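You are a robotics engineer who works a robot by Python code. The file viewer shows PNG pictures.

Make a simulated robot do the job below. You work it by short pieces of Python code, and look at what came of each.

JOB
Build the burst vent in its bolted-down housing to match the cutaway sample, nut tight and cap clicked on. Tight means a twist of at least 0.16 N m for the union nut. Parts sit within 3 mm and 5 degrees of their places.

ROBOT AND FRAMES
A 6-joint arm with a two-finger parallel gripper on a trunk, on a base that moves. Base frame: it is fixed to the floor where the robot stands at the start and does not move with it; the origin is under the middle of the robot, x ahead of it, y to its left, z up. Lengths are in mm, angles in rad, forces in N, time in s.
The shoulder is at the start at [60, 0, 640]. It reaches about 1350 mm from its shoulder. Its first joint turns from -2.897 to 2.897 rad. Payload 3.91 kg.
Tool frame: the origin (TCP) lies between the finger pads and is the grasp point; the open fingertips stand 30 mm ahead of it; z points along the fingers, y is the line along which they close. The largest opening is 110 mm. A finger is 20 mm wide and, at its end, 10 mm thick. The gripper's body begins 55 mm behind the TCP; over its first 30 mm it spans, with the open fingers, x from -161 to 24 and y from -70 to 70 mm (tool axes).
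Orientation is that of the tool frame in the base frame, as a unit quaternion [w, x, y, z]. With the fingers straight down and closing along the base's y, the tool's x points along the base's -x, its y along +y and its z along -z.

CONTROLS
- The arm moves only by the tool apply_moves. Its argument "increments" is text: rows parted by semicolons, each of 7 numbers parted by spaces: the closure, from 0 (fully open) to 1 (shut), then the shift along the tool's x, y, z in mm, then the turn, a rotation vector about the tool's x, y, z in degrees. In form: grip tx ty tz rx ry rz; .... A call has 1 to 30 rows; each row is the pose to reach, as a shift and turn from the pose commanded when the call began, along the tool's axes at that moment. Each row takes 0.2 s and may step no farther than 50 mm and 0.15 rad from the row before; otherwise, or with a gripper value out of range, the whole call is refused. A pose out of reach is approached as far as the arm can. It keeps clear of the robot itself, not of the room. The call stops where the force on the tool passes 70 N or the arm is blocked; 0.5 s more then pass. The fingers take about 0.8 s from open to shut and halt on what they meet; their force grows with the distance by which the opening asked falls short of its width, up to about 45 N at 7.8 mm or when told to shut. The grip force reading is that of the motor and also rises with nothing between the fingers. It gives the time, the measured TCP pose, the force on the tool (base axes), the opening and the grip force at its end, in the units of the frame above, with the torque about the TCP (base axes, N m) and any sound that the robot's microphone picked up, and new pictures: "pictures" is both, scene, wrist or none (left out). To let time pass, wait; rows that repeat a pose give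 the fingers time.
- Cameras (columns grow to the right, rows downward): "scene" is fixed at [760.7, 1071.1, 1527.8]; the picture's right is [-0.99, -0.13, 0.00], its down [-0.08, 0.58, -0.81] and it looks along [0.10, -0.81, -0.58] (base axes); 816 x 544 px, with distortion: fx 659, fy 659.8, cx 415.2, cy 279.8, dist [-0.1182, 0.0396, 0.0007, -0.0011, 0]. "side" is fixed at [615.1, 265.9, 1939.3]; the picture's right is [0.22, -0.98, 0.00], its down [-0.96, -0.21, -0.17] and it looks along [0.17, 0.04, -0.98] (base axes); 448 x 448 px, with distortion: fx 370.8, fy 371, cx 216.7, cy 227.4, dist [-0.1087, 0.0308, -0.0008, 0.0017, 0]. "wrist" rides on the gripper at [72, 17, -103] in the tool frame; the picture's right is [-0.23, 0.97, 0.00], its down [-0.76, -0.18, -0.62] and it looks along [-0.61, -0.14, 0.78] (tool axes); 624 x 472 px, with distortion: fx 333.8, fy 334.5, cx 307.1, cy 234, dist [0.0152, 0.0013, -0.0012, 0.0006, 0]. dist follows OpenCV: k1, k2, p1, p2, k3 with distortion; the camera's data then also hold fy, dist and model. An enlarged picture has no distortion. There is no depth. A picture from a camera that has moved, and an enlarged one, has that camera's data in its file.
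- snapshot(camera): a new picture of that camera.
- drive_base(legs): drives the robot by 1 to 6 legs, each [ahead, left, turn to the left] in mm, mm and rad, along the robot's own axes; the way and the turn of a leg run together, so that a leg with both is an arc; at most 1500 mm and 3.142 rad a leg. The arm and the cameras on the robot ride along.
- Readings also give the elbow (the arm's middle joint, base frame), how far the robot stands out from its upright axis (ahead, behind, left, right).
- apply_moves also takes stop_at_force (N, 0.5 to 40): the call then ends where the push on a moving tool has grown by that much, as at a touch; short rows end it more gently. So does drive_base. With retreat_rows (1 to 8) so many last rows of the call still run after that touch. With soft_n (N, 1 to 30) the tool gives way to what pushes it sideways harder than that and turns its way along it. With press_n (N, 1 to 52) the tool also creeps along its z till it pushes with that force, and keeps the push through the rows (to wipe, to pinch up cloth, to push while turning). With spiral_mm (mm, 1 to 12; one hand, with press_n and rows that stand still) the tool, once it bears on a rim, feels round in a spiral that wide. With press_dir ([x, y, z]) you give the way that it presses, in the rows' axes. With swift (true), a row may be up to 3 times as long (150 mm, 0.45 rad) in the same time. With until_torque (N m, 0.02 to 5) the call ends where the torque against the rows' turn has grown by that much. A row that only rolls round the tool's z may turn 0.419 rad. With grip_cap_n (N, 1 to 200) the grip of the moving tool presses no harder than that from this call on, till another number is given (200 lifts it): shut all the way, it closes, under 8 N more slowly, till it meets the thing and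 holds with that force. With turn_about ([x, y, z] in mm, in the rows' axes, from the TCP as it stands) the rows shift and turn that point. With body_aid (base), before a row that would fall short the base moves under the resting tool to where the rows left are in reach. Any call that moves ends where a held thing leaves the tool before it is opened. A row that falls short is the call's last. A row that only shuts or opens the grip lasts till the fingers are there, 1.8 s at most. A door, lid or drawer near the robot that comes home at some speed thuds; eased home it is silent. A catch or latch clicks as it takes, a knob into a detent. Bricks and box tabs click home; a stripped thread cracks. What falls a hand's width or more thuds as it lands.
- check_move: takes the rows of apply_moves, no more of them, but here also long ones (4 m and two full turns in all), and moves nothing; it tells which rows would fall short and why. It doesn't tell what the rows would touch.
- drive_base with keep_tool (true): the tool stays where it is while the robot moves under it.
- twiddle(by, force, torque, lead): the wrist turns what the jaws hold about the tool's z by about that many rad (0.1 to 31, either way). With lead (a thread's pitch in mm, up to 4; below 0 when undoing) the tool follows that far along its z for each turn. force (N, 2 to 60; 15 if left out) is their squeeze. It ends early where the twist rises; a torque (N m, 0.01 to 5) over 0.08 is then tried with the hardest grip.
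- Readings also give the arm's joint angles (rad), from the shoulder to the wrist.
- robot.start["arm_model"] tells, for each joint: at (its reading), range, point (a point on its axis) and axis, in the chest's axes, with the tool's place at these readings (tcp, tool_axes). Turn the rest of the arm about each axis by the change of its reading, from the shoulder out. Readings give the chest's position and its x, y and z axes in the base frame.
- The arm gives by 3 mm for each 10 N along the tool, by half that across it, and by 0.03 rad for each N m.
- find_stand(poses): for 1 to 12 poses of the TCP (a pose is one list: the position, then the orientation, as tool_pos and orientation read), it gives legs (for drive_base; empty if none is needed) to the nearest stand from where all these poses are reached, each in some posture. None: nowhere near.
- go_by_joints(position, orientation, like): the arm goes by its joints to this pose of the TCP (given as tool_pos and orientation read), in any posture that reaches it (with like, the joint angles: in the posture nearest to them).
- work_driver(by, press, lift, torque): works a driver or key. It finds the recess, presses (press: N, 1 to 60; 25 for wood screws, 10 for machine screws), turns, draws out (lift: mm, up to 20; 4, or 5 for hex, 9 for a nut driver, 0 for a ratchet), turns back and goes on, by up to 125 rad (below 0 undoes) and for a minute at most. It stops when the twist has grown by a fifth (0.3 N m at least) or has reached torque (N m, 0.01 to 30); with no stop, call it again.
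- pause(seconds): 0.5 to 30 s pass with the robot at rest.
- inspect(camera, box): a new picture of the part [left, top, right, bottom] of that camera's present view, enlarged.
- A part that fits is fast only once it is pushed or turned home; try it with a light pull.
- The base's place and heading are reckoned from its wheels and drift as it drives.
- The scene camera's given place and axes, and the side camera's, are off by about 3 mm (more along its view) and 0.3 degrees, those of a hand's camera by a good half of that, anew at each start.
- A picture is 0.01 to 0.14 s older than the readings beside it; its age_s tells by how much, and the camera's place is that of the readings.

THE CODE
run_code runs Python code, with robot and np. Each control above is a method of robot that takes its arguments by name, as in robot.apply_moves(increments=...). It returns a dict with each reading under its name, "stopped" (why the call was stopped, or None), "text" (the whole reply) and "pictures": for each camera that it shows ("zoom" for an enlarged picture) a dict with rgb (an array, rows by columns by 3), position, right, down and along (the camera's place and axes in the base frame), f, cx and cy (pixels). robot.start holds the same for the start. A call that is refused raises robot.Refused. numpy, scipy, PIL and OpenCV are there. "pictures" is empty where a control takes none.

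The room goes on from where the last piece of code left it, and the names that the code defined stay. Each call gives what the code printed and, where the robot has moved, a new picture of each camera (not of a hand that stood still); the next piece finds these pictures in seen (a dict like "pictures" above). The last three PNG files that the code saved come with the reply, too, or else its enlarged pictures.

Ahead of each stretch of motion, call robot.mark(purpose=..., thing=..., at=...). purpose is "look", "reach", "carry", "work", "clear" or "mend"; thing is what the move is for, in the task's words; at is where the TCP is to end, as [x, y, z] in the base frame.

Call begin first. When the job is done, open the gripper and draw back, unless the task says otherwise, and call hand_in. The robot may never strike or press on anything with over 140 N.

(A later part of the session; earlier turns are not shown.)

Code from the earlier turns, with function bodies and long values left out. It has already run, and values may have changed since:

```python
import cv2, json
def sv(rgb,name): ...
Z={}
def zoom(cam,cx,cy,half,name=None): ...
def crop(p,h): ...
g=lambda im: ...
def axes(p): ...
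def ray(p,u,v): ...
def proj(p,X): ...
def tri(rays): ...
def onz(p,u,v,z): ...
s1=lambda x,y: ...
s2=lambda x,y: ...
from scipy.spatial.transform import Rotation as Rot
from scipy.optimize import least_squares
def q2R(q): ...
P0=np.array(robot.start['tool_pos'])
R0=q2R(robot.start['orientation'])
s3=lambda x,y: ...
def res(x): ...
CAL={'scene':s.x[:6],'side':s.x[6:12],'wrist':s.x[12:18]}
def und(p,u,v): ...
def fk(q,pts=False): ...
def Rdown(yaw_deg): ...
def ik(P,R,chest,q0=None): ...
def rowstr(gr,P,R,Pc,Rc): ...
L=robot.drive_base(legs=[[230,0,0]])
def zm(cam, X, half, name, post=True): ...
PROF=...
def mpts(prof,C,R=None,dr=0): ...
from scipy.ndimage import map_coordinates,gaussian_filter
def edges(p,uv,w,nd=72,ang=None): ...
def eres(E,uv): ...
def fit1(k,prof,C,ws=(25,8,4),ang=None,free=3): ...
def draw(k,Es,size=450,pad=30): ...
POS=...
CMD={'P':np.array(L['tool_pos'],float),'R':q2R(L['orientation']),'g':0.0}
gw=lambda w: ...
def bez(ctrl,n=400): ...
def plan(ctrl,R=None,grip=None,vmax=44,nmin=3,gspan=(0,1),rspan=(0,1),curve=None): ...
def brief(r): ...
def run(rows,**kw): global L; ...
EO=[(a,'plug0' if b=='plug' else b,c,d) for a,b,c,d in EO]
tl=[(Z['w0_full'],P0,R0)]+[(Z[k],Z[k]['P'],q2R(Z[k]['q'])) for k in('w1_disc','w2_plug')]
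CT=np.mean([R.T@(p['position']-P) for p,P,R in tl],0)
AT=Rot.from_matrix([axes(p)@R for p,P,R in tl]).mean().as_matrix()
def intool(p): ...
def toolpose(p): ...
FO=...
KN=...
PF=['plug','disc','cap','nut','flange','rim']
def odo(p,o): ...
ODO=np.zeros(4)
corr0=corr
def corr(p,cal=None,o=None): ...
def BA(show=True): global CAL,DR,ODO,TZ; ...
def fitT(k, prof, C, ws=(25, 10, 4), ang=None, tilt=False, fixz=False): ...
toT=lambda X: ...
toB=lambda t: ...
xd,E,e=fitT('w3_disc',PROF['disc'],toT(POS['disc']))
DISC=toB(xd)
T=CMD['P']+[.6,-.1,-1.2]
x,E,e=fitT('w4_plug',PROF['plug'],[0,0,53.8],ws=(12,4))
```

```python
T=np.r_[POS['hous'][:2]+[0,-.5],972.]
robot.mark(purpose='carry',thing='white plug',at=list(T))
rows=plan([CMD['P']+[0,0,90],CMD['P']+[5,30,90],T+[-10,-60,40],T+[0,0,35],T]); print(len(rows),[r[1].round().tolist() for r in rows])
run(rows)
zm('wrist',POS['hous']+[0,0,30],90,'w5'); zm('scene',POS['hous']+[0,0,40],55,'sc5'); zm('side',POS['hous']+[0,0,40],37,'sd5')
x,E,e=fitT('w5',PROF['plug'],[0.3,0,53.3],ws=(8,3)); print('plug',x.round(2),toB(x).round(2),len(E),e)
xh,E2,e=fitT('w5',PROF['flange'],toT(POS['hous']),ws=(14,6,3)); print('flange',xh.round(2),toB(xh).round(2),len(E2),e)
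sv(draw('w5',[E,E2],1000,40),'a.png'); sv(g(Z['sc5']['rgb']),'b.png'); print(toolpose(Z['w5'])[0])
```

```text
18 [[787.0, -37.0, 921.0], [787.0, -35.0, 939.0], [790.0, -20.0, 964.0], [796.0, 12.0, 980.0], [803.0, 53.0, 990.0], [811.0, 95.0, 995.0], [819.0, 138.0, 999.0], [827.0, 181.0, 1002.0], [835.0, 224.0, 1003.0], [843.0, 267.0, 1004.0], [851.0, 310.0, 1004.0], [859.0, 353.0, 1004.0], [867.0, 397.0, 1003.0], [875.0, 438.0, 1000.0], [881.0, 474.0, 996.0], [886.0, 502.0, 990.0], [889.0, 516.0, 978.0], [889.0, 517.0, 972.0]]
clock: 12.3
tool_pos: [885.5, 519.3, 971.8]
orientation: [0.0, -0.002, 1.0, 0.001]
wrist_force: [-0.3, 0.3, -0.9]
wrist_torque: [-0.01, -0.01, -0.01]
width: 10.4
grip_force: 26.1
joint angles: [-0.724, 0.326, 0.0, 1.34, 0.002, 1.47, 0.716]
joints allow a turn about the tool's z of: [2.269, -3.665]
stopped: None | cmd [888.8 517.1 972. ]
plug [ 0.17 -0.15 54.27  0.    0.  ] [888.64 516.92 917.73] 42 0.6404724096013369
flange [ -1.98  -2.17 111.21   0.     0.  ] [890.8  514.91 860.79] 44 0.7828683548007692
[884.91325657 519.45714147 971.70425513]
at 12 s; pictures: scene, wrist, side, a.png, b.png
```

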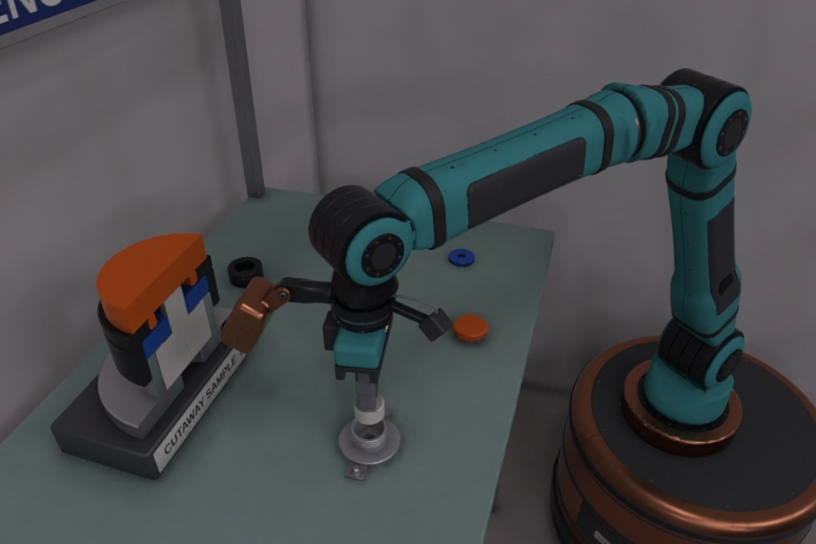

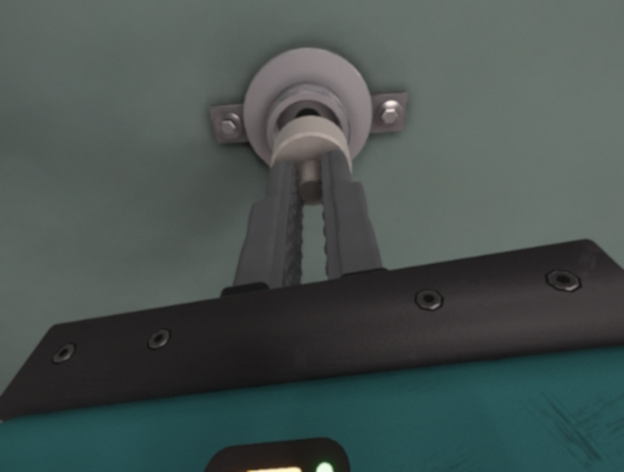

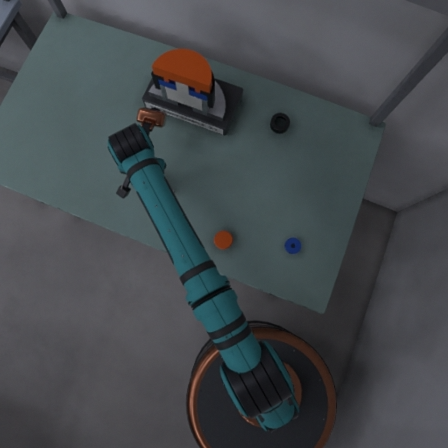

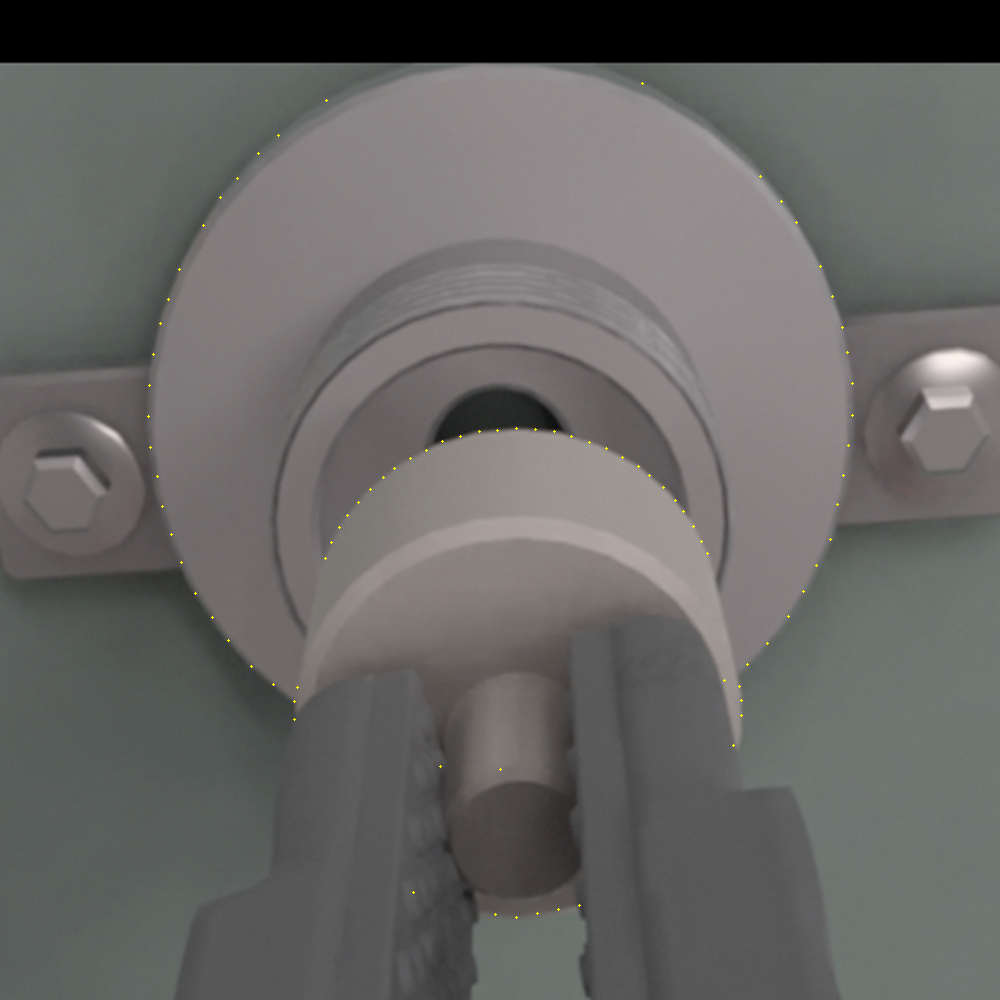

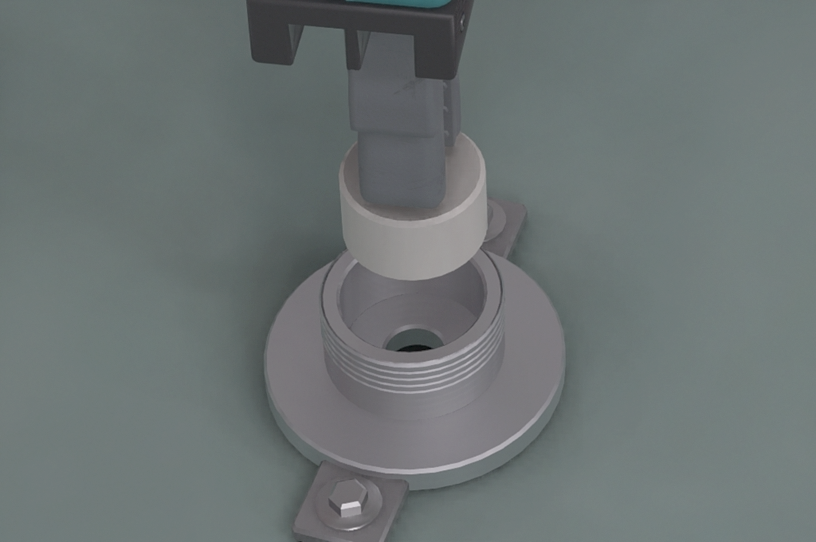

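```python
def dark_ring(k,C,r,z,w=6,frame='T',ang=None):
    p=corr0(intool(Z[k])) if frame=='T' else corr(Z[k]); Ru=np.diag([-1.,1,-1]) if frame=='T' else None
    im=gaussian_filter(Z[k]['rgb'].astype(float).mean(2),.8); C=np.array(C,float)
    for ww in(w,3):
        uv=proj(p,mpts([(r,z)],C,Ru));E=[]
        for a in np.arange(0,360,5):
            if ang and not any((a-lo)%360<=(hi-lo) for lo,hi in ang): continue
            n=np.array([np.cos(np.radians(a)),np.sin(np.radians(a))]);s=uv[np.argmax(uv@n)];t=np.arange(-ww,ww+.01,.2);Q=s+t[:,None]*n
            v=map_coordinates(im,[Q[:,1],Q[:,0]],order=3);i=np.argmin(v)
            if 2<i<len(t)-3 and min(v[0],v[-1])-v[i]>3:E.append(np.r_[Q[i],n])
        E=np.array(E); s=least_squares(lambda y:eres(E,proj(p,mpts([(y[2],z)],np.r_[y[:2],C[2]],Ru))),np.r_[C[:2],r],loss='cauchy',f_scale=.7); C[:2]=s.x[:2]; r=s.x[2]
    return C,r,len(E),np.std(s.fun)
print('rim wrist',dark_ring('w5',xh[:3],23.6,29.6,ang=[(150,370)]))
print('rim scene',dark_ring('sc5',POS['hous'],23.6,29.6,frame='B',ang=[(170,220),(320,370)]))
Ch,E2,e=fit1('sc5',PROF['flange'],POS['hous'],ws=(6,3),free=2); print('scene flange',Ch.round(2),e)
for zz in(917.7,918.7):
    C,E,e=fit1('sc5',PROF['plug'],[886,519,zz],ws=(10,3),free=2); print('scene plug',C.round(2),len(E),e,'delta',(Ch-C).round(2))
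for zz in(53.3,53.8): print(fitT('w5',PROF['plug'],[0.3,0,zz],ws=(6,3),fixz=True)[0].round(2))
print(fitT('w5',PROF['plug'],[0.3,0,53.5],ws=(6,3),tilt=True)[0].round(2))
```

```text
rim wrist (array([ -2.37617584,  -2.25603226, 111.21420819]), np.float64(23.64834699860611), 45, np.float64(0.1588343459075925))
rim scene (array([889.0373533 , 516.89313043, 861.07739609]), np.float64(23.558951045397663), 21, np.float64(0.09022264281241954))
scene flange [888.89 517.47 861.08] 0.4387457616226082
scene plug [886.9  518.59 917.7 ] 52 0.30358716558007487 delta [  1.98  -1.12 -56.62]
scene plug [886.73 519.46 918.7 ] 52 0.26539604623820373 delta [  2.16  -1.99 -57.62]
[ 0.46 -0.08 53.3   0.    0.  ]
[ 0.32 -0.11 53.8   0.    0.  ]
[ 0.3  -0.11 53.29  0.33 -1.7 ]
at 12 s; pictures: none, as the robot has not moved
```

```python
HX=CMD['P'][:2]+[2.35,-2.1]
robot.mark(purpose='carry',thing='white plug',at=[*HX,922.5])
R=CMD['R']; c=CMD['P'][:2]
rows=[(1,np.r_[c+(HX-c)*a,z],R) for a,z in[(.4,967),(.8,962),(1,957),(1,952),(1,947),(1,943),(1,939),(1,934),(1,929),(1,925),(1,922.5),(1,921)]]
run(rows,stop_at_force=8)
zm('wrist',POS['hous']+[0,0,25],100,'w6'); zm('scene',POS['hous']+[0,0,25],45,'sc6')
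sv(g(Z['w6']['rgb']),'a.png'); sv(g(Z['sc6']['rgb']),'b.png')
```

```text
clock: 14.6
tool_pos: [890.9, 515.5, 944.0]
orientation: [-0.001, -0.002, 1.0, 0.002]
wrist_force: [-1.5, 1.8, 0.8]
wrist_torque: [0.06, 0.07, 0.01]
width: 10.4
grip_force: 26.0
joint angles: [-0.716, 0.33, 0.0, 1.386, 0.005, 1.421, 0.707]
joints allow a turn about the tool's z of: [2.269, -3.665]
stopped in row 9: the force on the tool changed by as much as was asked; the commanded pose now lies on the row's line, as far along as the tool got
stopped: stopped in row 9: the force on the tool changed by as much as was asked; the commanded pose now lies on the row's line, as far along as the tool got | cmd [890.9 515.5 944. ]
at 15 s; pictures: scene, wrist, side, a.png, b.png
```

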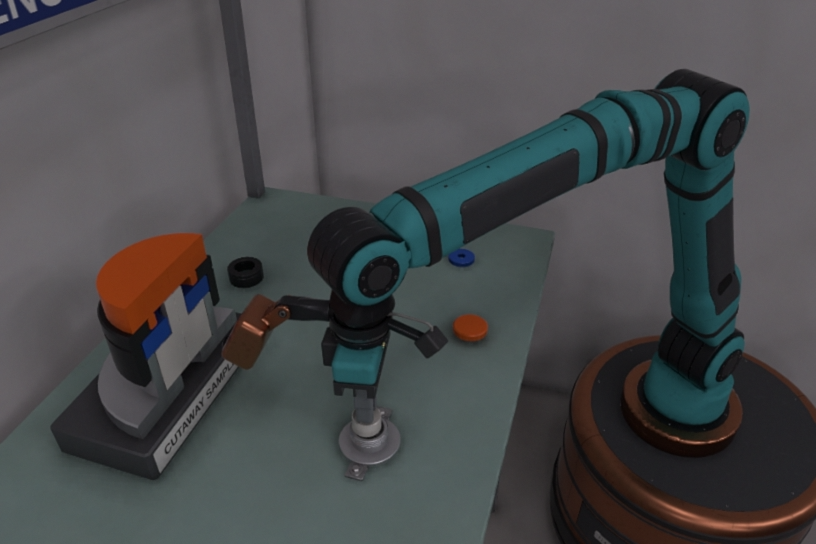

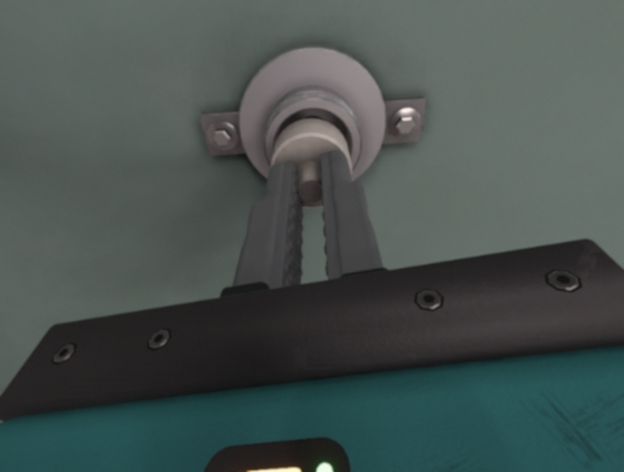

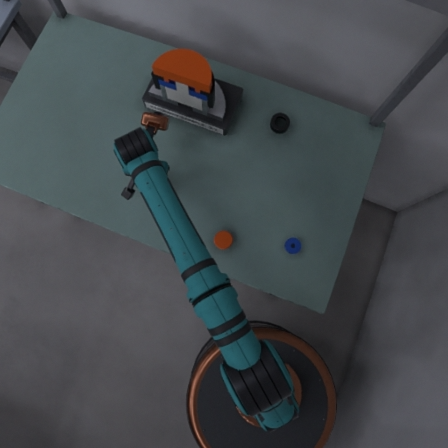

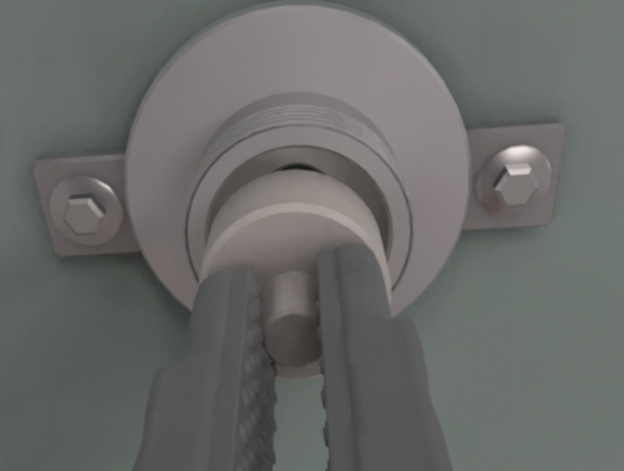

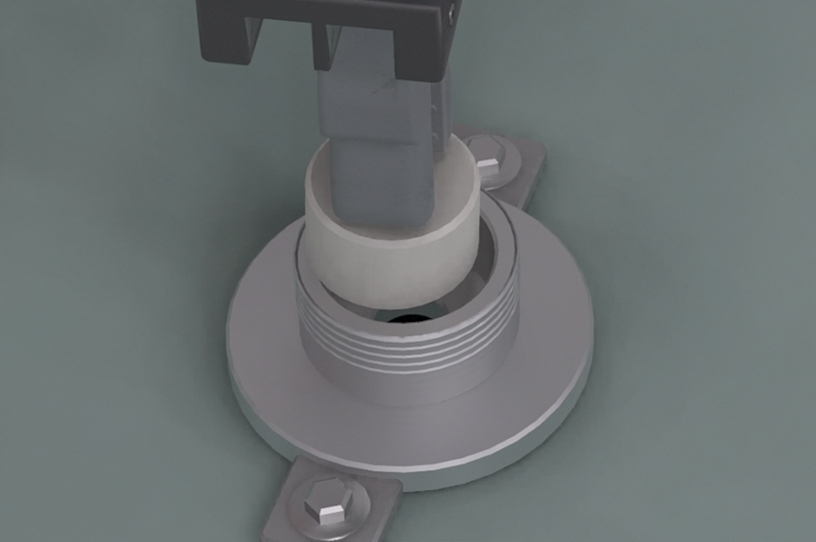

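```python
CMD['P']=np.r_[HX,944.0]
x,E,e=fitT('w6',PROF['plug'],[0,0,53.5],ws=(8,3),tilt=True); print('plug',x.round(2),len(E),e)
x2,E,e=fitT('w6',PROF['plug'],[0,0,53.5],ws=(8,3),fixz=True); print('plug',x2.round(2),len(E),e)
xh,E2,e=fitT('w6',PROF['flange'],[3,2,83],ws=(12,6,3)); print('flange',xh.round(2),len(E2),e)
print('rim wrist',dark_ring('w6',xh[:3],23.6,29.6,ang=[(150,380)]))
Ch,E3,e=fit1('sc6',PROF['flange'],POS['hous'],ws=(6,3),free=2); print('scene flange',Ch.round(2),e)
for zz in(890.5,891.2):
    C,E4,e=fit1('sc6',PROF['plug'],[892,515,zz],ws=(10,3),free=2); print('scene plug',C.round(2),len(E4),e,'delta',(Ch-C).round(2))
def warp_to(k,k0):
    a,b=Z[k],Z[k0]; s=b['f']/a['f']; M=np.array([[s,0,b['cx']-s*a['cx']],[0,s,b['cy']-s*a['cy']]]); return cv2.warpAffine(a['rgb'],M,b['rgb'].shape[1::-1],flags=cv2.INTER_CUBIC)
zm('wrist',toB([0,0,38]),60,'w6b')
sv(g(np.hstack([warp_to(k,'w6b')[:,110:510] for k in('w4_plug','w5','w6b')])),'a.png'); sv(np.hstack([draw('sc6',[E3,E4],600),draw('w6',[E,E2],600)]),'b.png')
for k in('w4_plug','w5','w6b'): print(k,fitT(k,PROF['plug'],[0,0,53.5],ws=(8,3),tilt=True,fixz=True)[0].round(2))
```

```text
plug [-1.33 -0.1  55.23 -2.44  1.24] 46 0.6983665111301157
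plug [-0.91 -0.21 53.5   0.    0.  ] 36 0.5099576673153045
flange [ 2.28  1.33 82.93  0.    0.  ] 48 0.8014041540149505
rim wrist (array([ 1.98097687,  1.33545527, 82.92708013]), np.float64(23.633929478784733), 47, np.float64(0.22455860689904886))
scene flange [888.86 517.49 861.08] 0.5791884589167726
scene plug [891.8  515.36 890.5 ] 54 0.7795176420454362 delta [ -2.94   2.13 -29.42]
scene plug [891.66 515.96 891.2 ] 54 0.7592124560269742 delta [ -2.8    1.53 -30.12]
w4_plug [ 0.47 -0.16 53.5   0.35  0.87]
w5 [ 4.50e-01 -2.00e-02  5.35e+01 -1.06e+00  4.40e-01]
w6b [-1.53 -0.3  53.5   0.97 -6.08]
at 15 s; pictures: a.png, b.png
```

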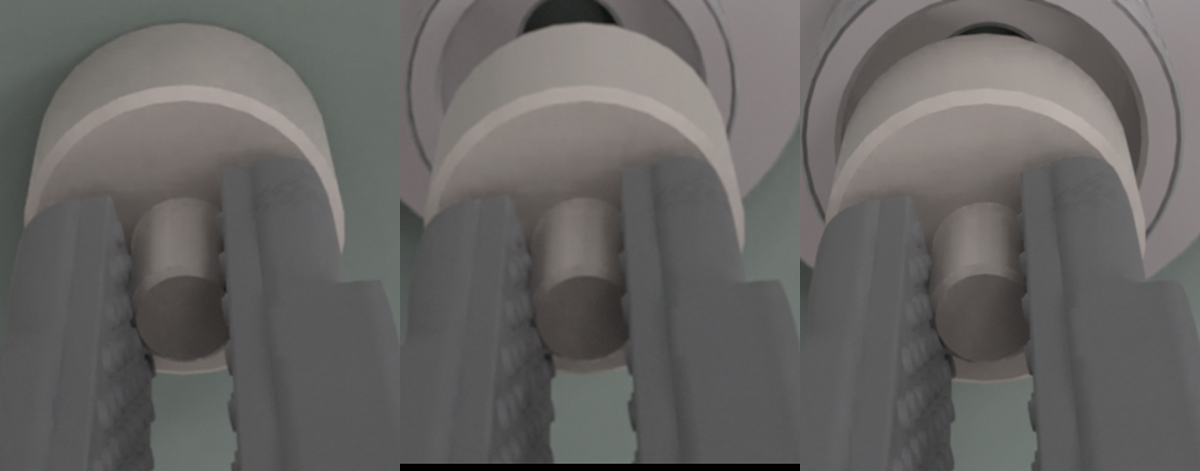

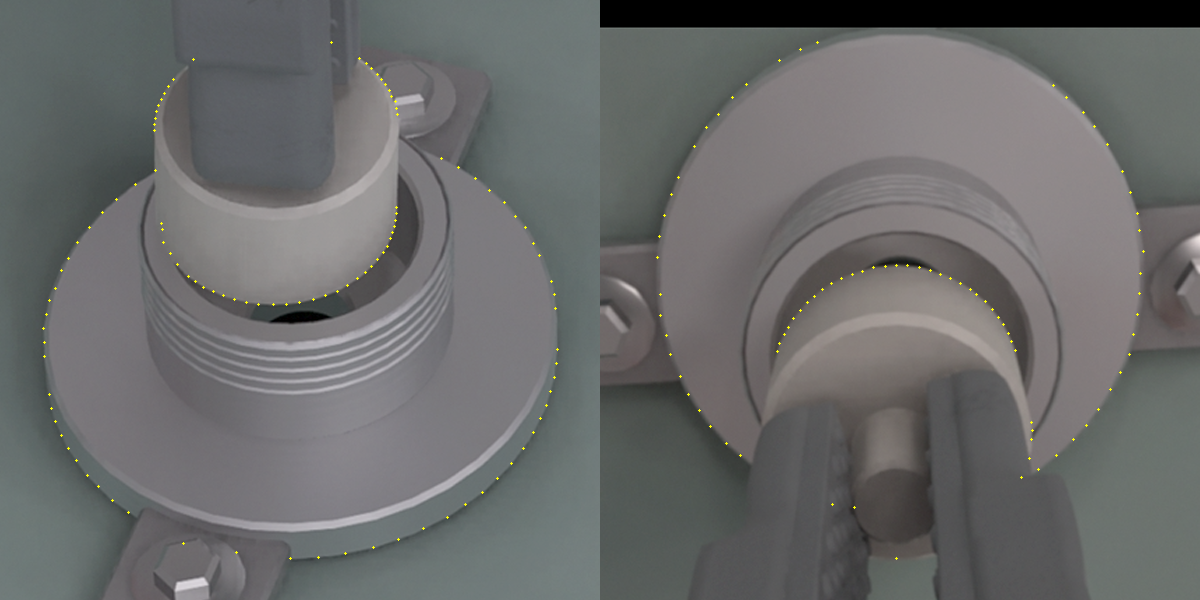

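```python
H=toB([2.0,1.33,53])[:2]; print(H, toolpose(Z['w6'])[0])
R=Rot.from_euler('y',2.5,degrees=True).as_matrix()@Rdown(0); foot=np.array([-1.05,-.15,53.5])
T=np.r_[H,892.3]-R@foot
robot.mark(purpose='mend',thing='white plug',at=list(T))
run(plan([CMD['P']+[0,0,2],T],R=R,nmin=3))
def hous_now(name,guess=None):
    zm('wrist',POS['hous']+[0,0,18],100,name)
    xh,E2,e=fitT(name,PROF['flange'],toT(POS['hous']) if guess is None else guess,ws=(14,6,3)); print('flange',xh.round(2),toB(xh).round(2),len(E2),round(e,2)); return xh,E2
zm('wrist',POS['hous']+[0,0,30],62,'w7'); zm('scene',POS['hous']+[0,0,25],45,'sc7')
Ch,E3,e=fit1('sc7',PROF['flange'],POS['hous'],ws=(6,3),free=2)
C,E4,e=fit1('sc7',PROF['plug'],[889,517,892.3],ws=(10,3),free=2); print('scene plug',C.round(2),len(E4),e,'delta',(Ch-C).round(2))
print('rim wrist',dark_ring('w7',[-1,0,84.5],23.6,29.6,w=12,ang=[(150,380)]))
sv(g(Z['w7']['rgb']),'a.png'); sv(g(Z['sc7']['rgb']),'b.png')
```

```text
[889.16596861 516.30526341] [889.32952747 516.13706986 943.78006305]
clock: 15.6
tool_pos: [890.1, 517.4, 946.5]
orientation: [-0.023, -0.001, 1.0, -0.002]
wrist_force: [-0.1, -0.3, -0.7]
wrist_torque: [0.01, 0.03, -0.02]
width: 10.4
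grip_force: 25.8
joint angles: [-0.714, 0.344, 0.0, 1.361, 0.026, 1.47, 0.702]
joints allow a turn about the tool's z of: [2.269, -3.665]
stopped: None | cmd [890.5 516.5 945.8]
scene plug [889.96 516.36 892.3 ] 58 0.43866847942013676 delta [ -1.12   1.14 -31.22]
rim wrist (array([9.69939245e-02, 1.13091004e-02, 8.45000000e+01]), np.float64(23.418465500471605), 46, np.float64(0.5379663800090737))
at 16 s; pictures: scene, wrist, side, a.png, b.png
```

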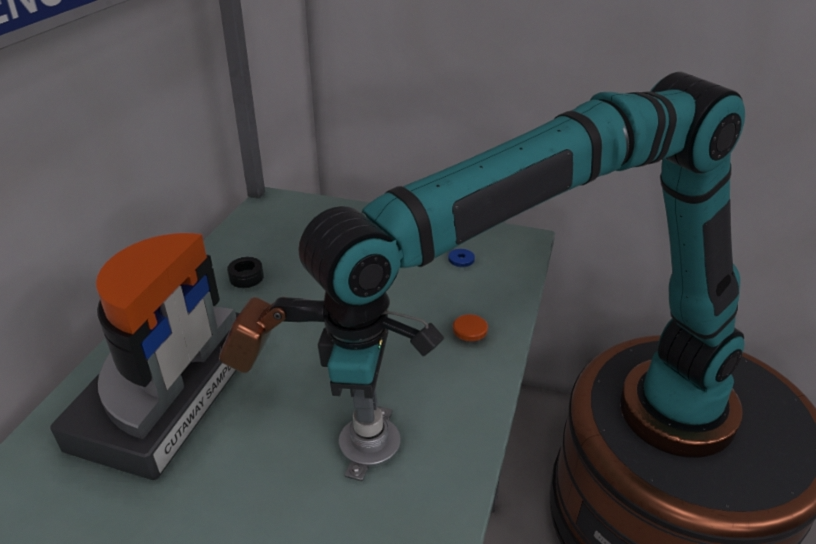

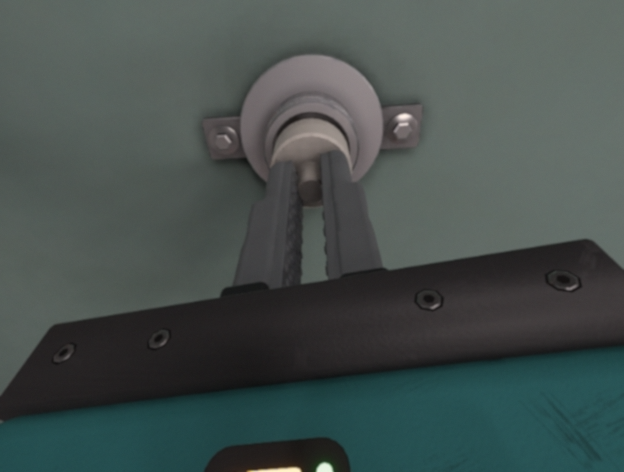

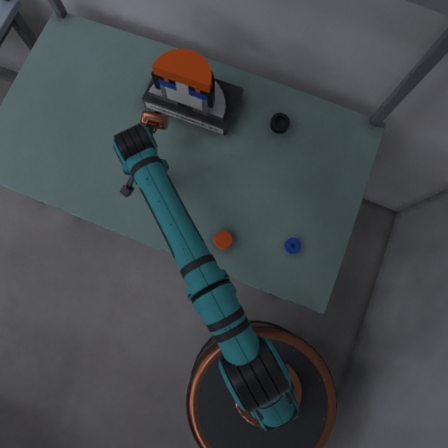

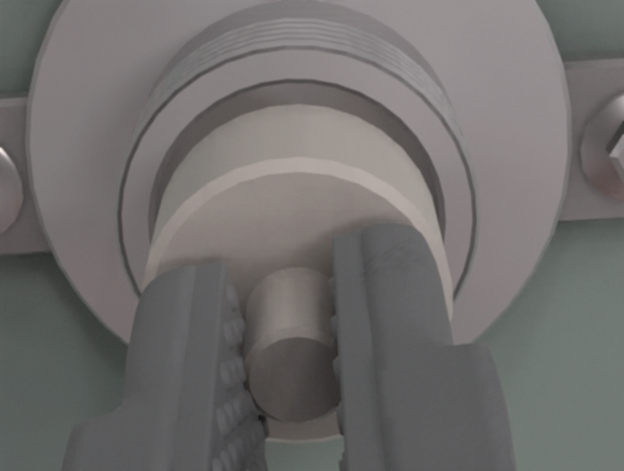

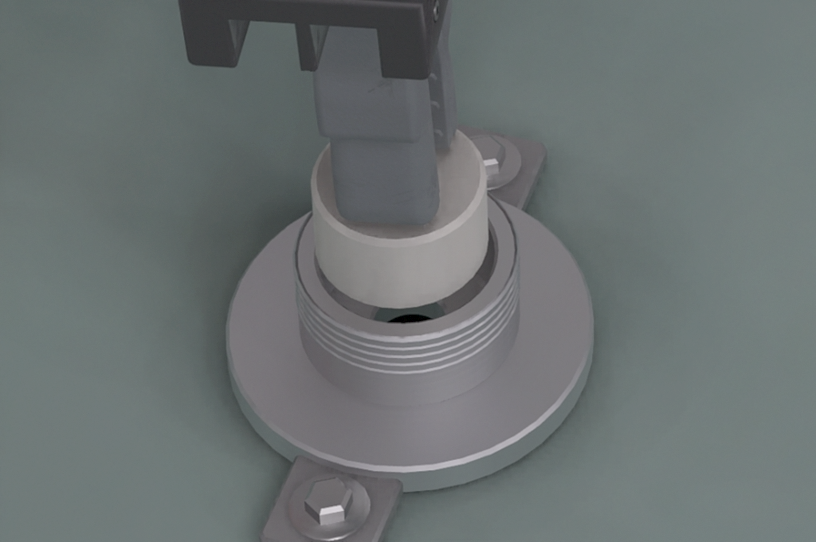

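```python
c=CMD['P'][:2].copy(); HX=c+[-1.0,.3]; R=CMD['R']
robot.mark(purpose='carry',thing='white plug',at=[*HX,922.5])
rows=[(1,np.r_[HX,z],R) for z in[945.3,944.3,942.8,940,936,932,928,925,922.5,921]]
run(rows,stop_at_force=8); CMD['P'][:2]=HX
zm('wrist',POS['hous']+[0,0,25],100,'w8'); zm('scene',POS['hous']+[0,0,25],45,'sc8')
sv(g(Z['w8']['rgb']),'a.png'); sv(g(Z['sc8']['rgb']),'b.png'); print(toolpose(Z['w8'])[0])
```

```text
clock: 18.0
tool_pos: [888.6, 517.6, 920.8]
orientation: [-0.024, -0.001, 1.0, -0.002]
wrist_force: [0.6, -0.2, 1.8]
wrist_torque: [0.03, -0.04, -0.02]
width: 10.4
grip_force: 26.2
joint angles: [-0.714, 0.347, 0.0, 1.401, 0.026, 1.428, 0.702]
joints allow a turn about the tool's z of: [2.269, -3.665]
stopped: None | cmd [889.5 516.8 921. ]
[888.76426884 518.3534986  921.67098271]
at 18 s; pictures: scene, wrist, side, a.png, b.png
```

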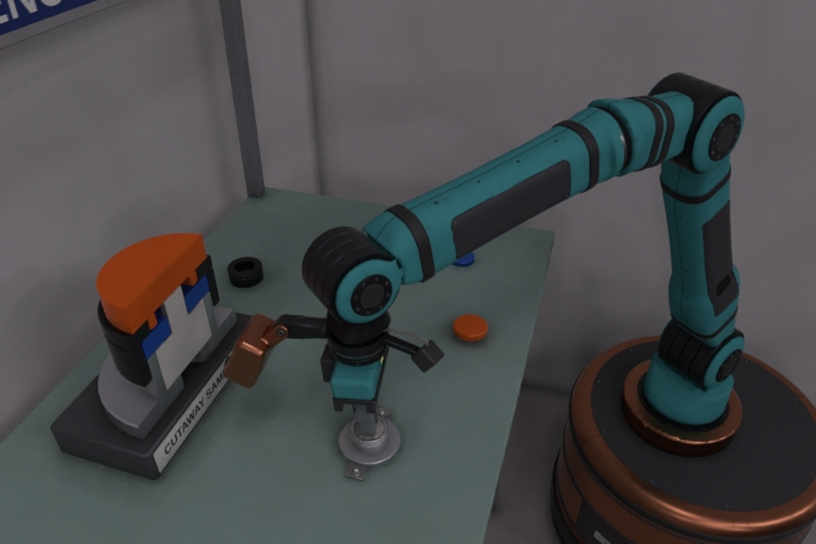

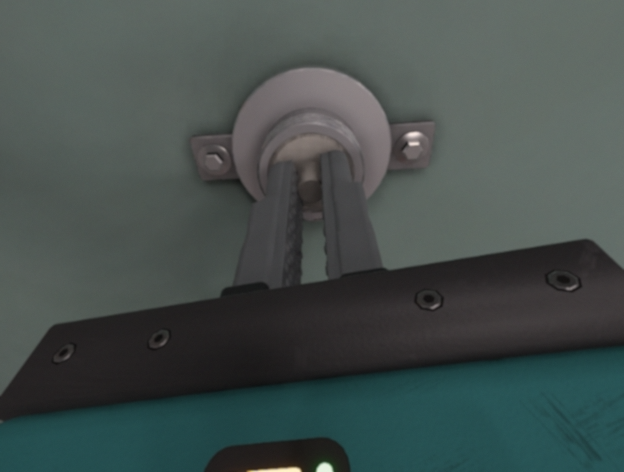

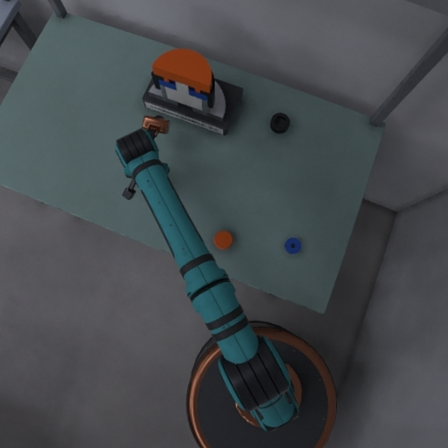

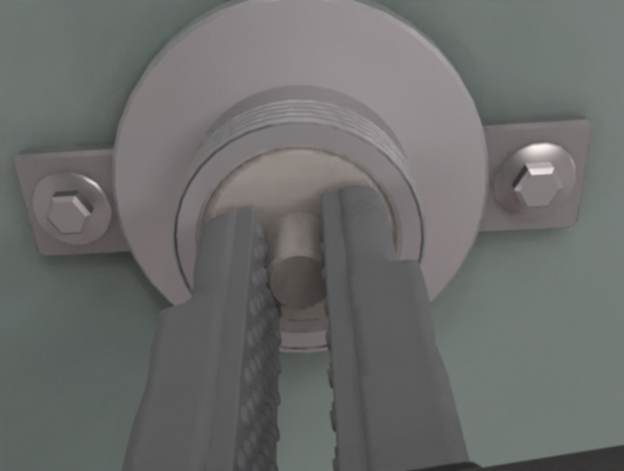

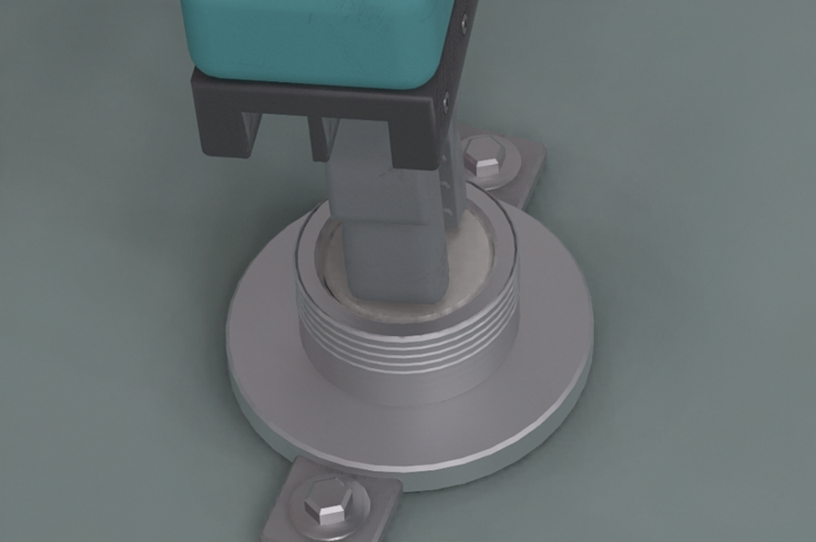

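```python
robot.mark(purpose='clear',thing='white plug',at=list(CMD['P']+[0,0,1]))
P1=CMD['P']+[0,0,1.0]
run([(gw(17),P1,CMD['R']),(gw(18),P1,CMD['R'])])
T=np.r_[DISC[:2],916.]
robot.mark(purpose='reach',thing='blue disc',at=list(T))
rows=plan([CMD['P']+[0,0,75],CMD['P']+[-3,-15,70],T+[10,50,60],T+[0,0,40],T],R=Rdown(0),grip=gw(68),gspan=(0,.25)); print([r[1].round().tolist() for r in rows])
if L['width']>15:
    run(rows)
    zm('wrist',POS['disc']+[0,0,5],70,'w9')
    xd,E,e=fitT('w9',PROF['disc'],toT(POS['disc'])); print(xd.round(2),toB(xd).round(2),len(E),e); print(toolpose(Z['w9'])[0])
    zm('scene',POS['hous']+[0,0,25],45,'sc9'); sv(draw('w9',[E],600,60),'a.png'); sv(g(Z['sc9']['rgb']),'b.png')
```

```text
clock: 18.8
tool_pos: [888.7, 517.2, 921.0]
orientation: [-0.024, -0.001, 1.0, -0.002]
wrist_force: [-0.7, -0.5, 0.4]
wrist_torque: [0.02, -0.01, 0.02]
width: 16.7
grip_force: 0.2
joint angles: [-0.714, 0.347, 0.0, 1.401, 0.028, 1.428, 0.702]
joints allow a turn about the tool's z of: [2.269, -3.665]
stopped: None | cmd [889.5 516.8 922. ]
[[889.0, 517.0, 929.0], [889.0, 513.0, 950.0], [884.0, 489.0, 971.0], [876.0, 451.0, 978.0], [868.0, 409.0, 981.0], [859.0, 368.0, 980.0], [851.0, 326.0, 979.0], [842.0, 284.0, 976.0], [834.0, 243.0, 972.0], [825.0, 201.0, 967.0], [817.0, 160.0, 961.0], [809.0, 122.0, 952.0], [803.0, 92.0, 939.0], [801.0, 79.0, 923.0], [801.0, 78.0, 916.0]]
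clock: 23.1
tool_pos: [801.1, 78.8, 915.9]
orientation: [0.001, -0.001, 1.0, 0.001]
wrist_force: [-0.9, -0.2, -0.5]
wrist_torque: [0.01, -0.02, 0.0]
width: 67.3
grip_force: 0.0
joint angles: [-0.161, -0.126, 0.0, 1.984, 0.0, 1.279, 0.152]
joints allow a turn about the tool's z of: [2.793, -3.142]
stopped: None | cmd [800.7  78.4 916. ]
[-0.21  0.09 55.25  0.    0.  ] [800.87  78.47 860.75] 71 0.3220027132192205
[799.64363026  78.22151574 916.11735719]
at 23 s; pictures: scene, wrist, side, a.png, b.png
```

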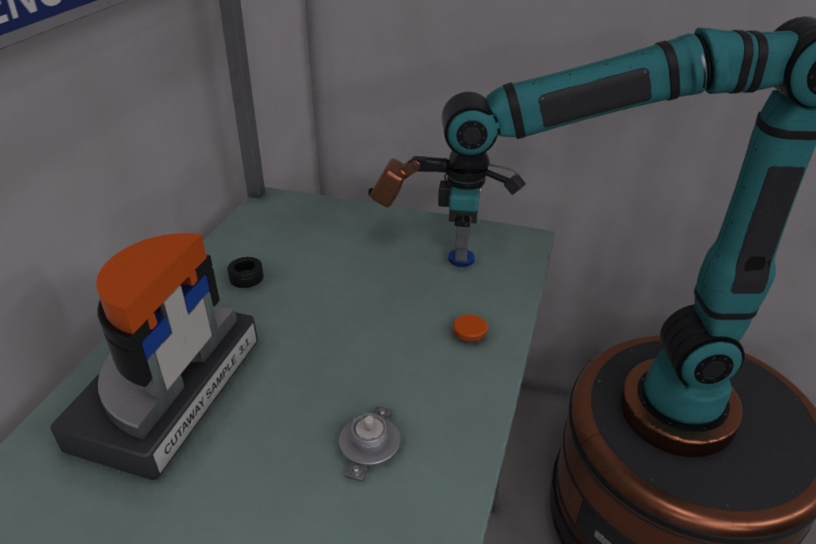

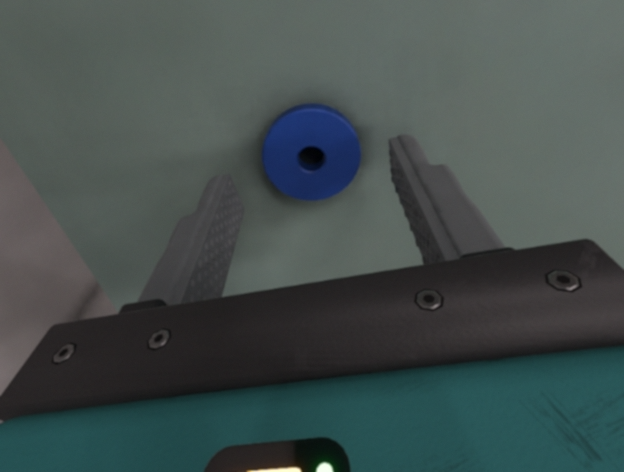

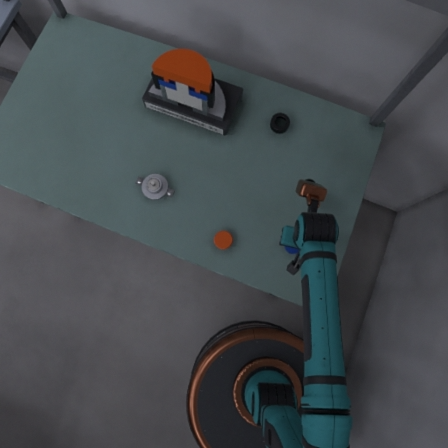

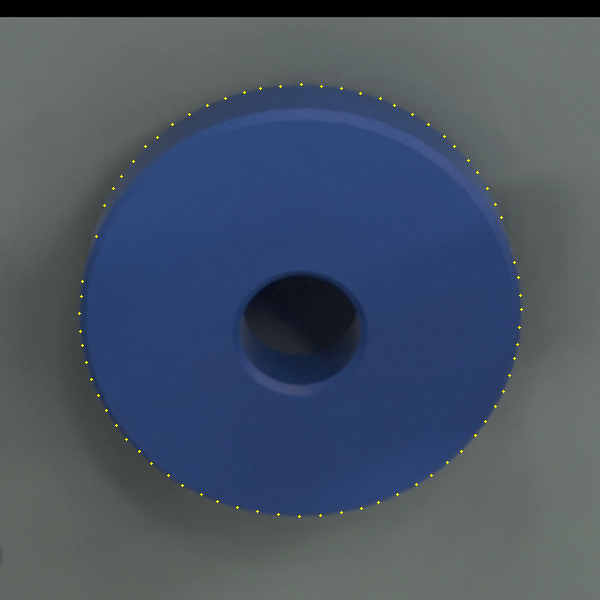

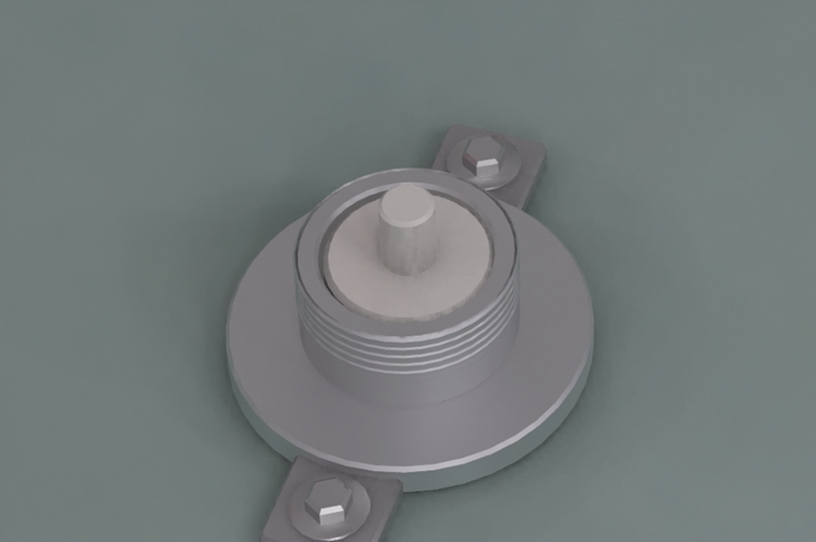

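```python
T=np.array([800.8,78.45,892.1])
robot.mark(purpose='reach',thing='blue disc',at=list(T))
rows=plan([T],grip=gw(58),nmin=4)+[(gw(54),T,CMD['R']),(1,T,CMD['R'])]
run(rows,grip_cap_n=35)
zm('wrist',POS['disc']+[0,0,5],75,'w10')
xd,E,e=fitT('w10',PROF['disc'],[0,0,31.4],ws=(14,6,3)); print(xd.round(2),toB(xd).round(2),len(E),e); print(fitT('w10',PROF['disc'],xd[:3],ws=(4,3),tilt=True)[0].round(2))
sv(draw('w10',[E],600,60),'a.png')
```

```text
clock: 25.3
tool_pos: [800.3, 78.7, 892.7]
orientation: [-0.002, -0.002, 1.0, -0.001]
wrist_force: [0.4, -0.1, -0.7]
mean force: [0.05, -0.06, -0.36]
wrist_torque: [0.0, -0.01, -0.05]
width: 46.7
grip_force: 30.6
joint angles: [-0.159, -0.113, 0.0, 2.016, 0.0, 1.241, 0.152]
joints allow a turn about the tool's z of: [2.793, -3.142]
stopped: None | cmd [800.8  78.4 892.1]
[ 0.67 -0.09 31.57  0.    0.  ] [800.13  78.36 860.53] 66 0.35676605395649486
[ 0.77 -0.07 31.4  -0.13  0.4 ]
at 25 s; pictures: scene, wrist, side, a.png
```

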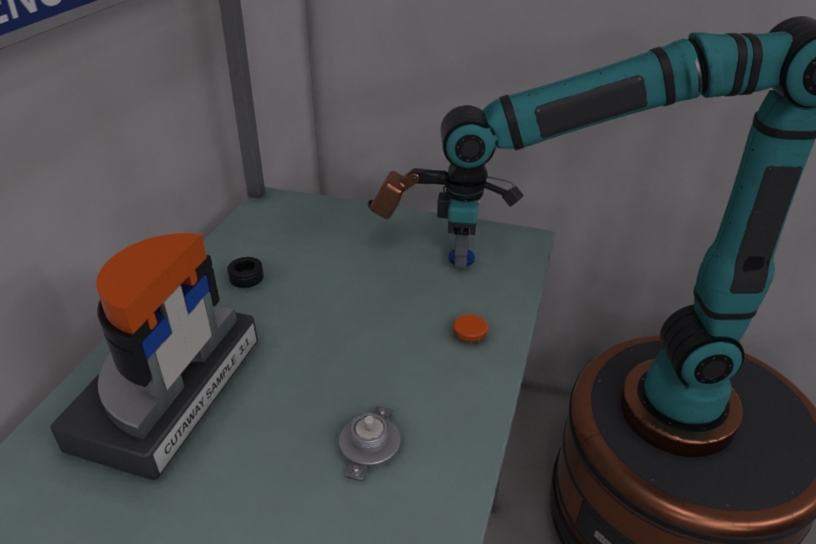

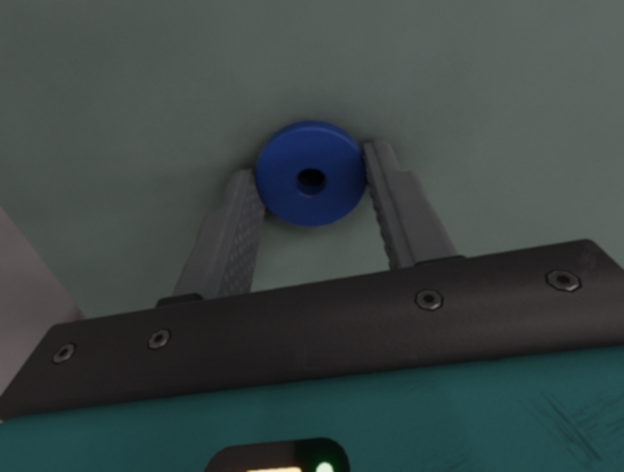

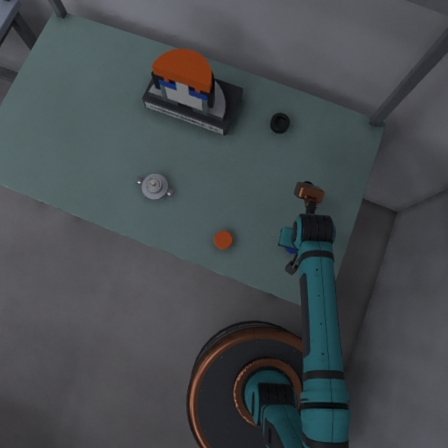

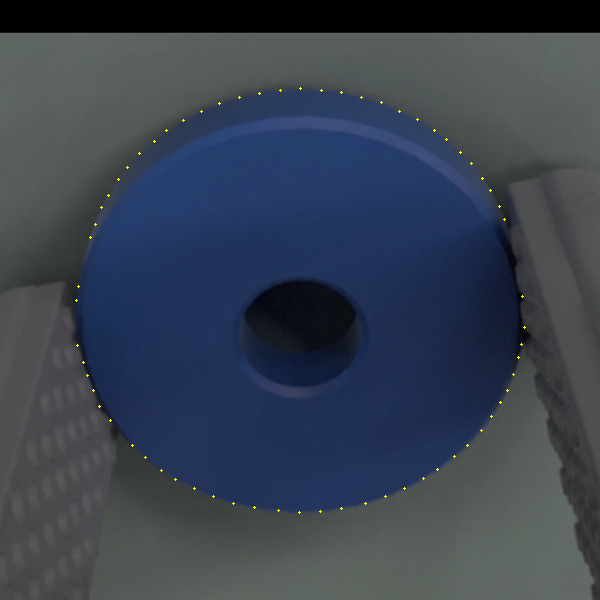

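```python
def carry(T,R=None,up=90,over=50,tail=(14,8,3,0),grip=None,**kw):
    T=np.array(T,float); A=T+[0,0,22]; d=T-CMD['P']; d[2]=0; d/=np.linalg.norm(d)
    rows=plan([CMD['P']+[0,0,up],CMD['P']+[0,0,up]+25*d,T+[0,0,over+5]-50*d,T+[0,0,over],A],R=R,grip=grip,**kw)
    return rows+[(rows[-1][0],T+[0,0,z],rows[-1][2]) for z in tail]
T=np.array([888.9,516.9,942.])
robot.mark(purpose='carry',thing='blue disc',at=list(T))
rows=carry(T); print([r[1].round().tolist() for r in rows]); run(rows)
POS['hous'][2]=860.6
xh,E2=hous_now('w11'); print('rim',dark_ring('w11',xh[:3],23.6,29.6,ang=[(200,340)]))
xd,E,e=fitT('w11',PROF['disc'],[.6,0,31.5],ws=(6,3)); print('disc',xd.round(2),len(E),e)
zm('scene',POS['hous']+[0,0,30],45,'sc11')
Ch,E3,e=fit1('sc11',PROF['flange'],POS['hous'],ws=(6,3),free=2)
C,E4,e=fit1('sc11',PROF['disc'],[888,517,860.6+xh[2]-xd[2]],ws=(12,3),free=2); print('scene disc',C.round(2),len(E4),e,'delta',(Ch-C).round(2))
print('stem',fit1('sc9',[(6,36.5),(5.2,37.3)],POS['hous']+[0,0,8],ws=(6,3),free=2,ang=[(170,370)])[0]-Ch, toolpose(Z['w11'])[0])
sv(np.hstack([draw('sc11',[E3,E4],600),draw('w11',[E,E2],600)]),'a.png')
```

```text
[[801.0, 79.0, 900.0], [801.0, 81.0, 921.0], [805.0, 98.0, 948.0], [812.0, 133.0, 965.0], [820.0, 174.0, 974.0], [828.0, 216.0, 979.0], [837.0, 258.0, 983.0], [845.0, 300.0, 985.0], [854.0, 342.0, 987.0], [862.0, 384.0, 988.0], [871.0, 426.0, 987.0], [878.0, 465.0, 985.0], [885.0, 497.0, 981.0], [889.0, 515.0, 971.0], [889.0, 517.0, 964.0], [889.0, 517.0, 956.0], [889.0, 517.0, 950.0], [889.0, 517.0, 945.0], [889.0, 517.0, 942.0]]
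clock: 30.2
tool_pos: [887.4, 518.5, 941.2]
orientation: [-0.002, -0.002, 1.0, -0.001]
wrist_force: [-0.1, 0.1, 0.2]
wrist_torque: [0.0, 0.03, -0.02]
width: 46.7
grip_force: 30.5
joint angles: [-0.723, 0.332, 0.0, 1.388, 0.0, 1.422, 0.714]
joints allow a turn about the tool's z of: [2.269, -3.665]
stopped: None | cmd [888.9 516.9 942. ]
flange [-1.11 -0.82 81.17  0.    0.  ] [890.01 516.08 860.83] 36 0.87
rim (array([-0.31362771, -1.15154548, 81.17125731]), np.float64(23.547896443296256), 29, np.float64(0.18506544651612877))
disc [ 0.47 -0.15 31.89  0.    0.  ] 70 0.5818389636341696
scene disc [888.56 517.81 909.88] 49 0.3875029865668635 delta [  0.35  -0.64 -49.28]
stem [-0.15777873 -0.99994653  8.        ] [886.78139559 518.06169602 941.85246613]
at 30 s; pictures: scene, wrist, side, a.png
```

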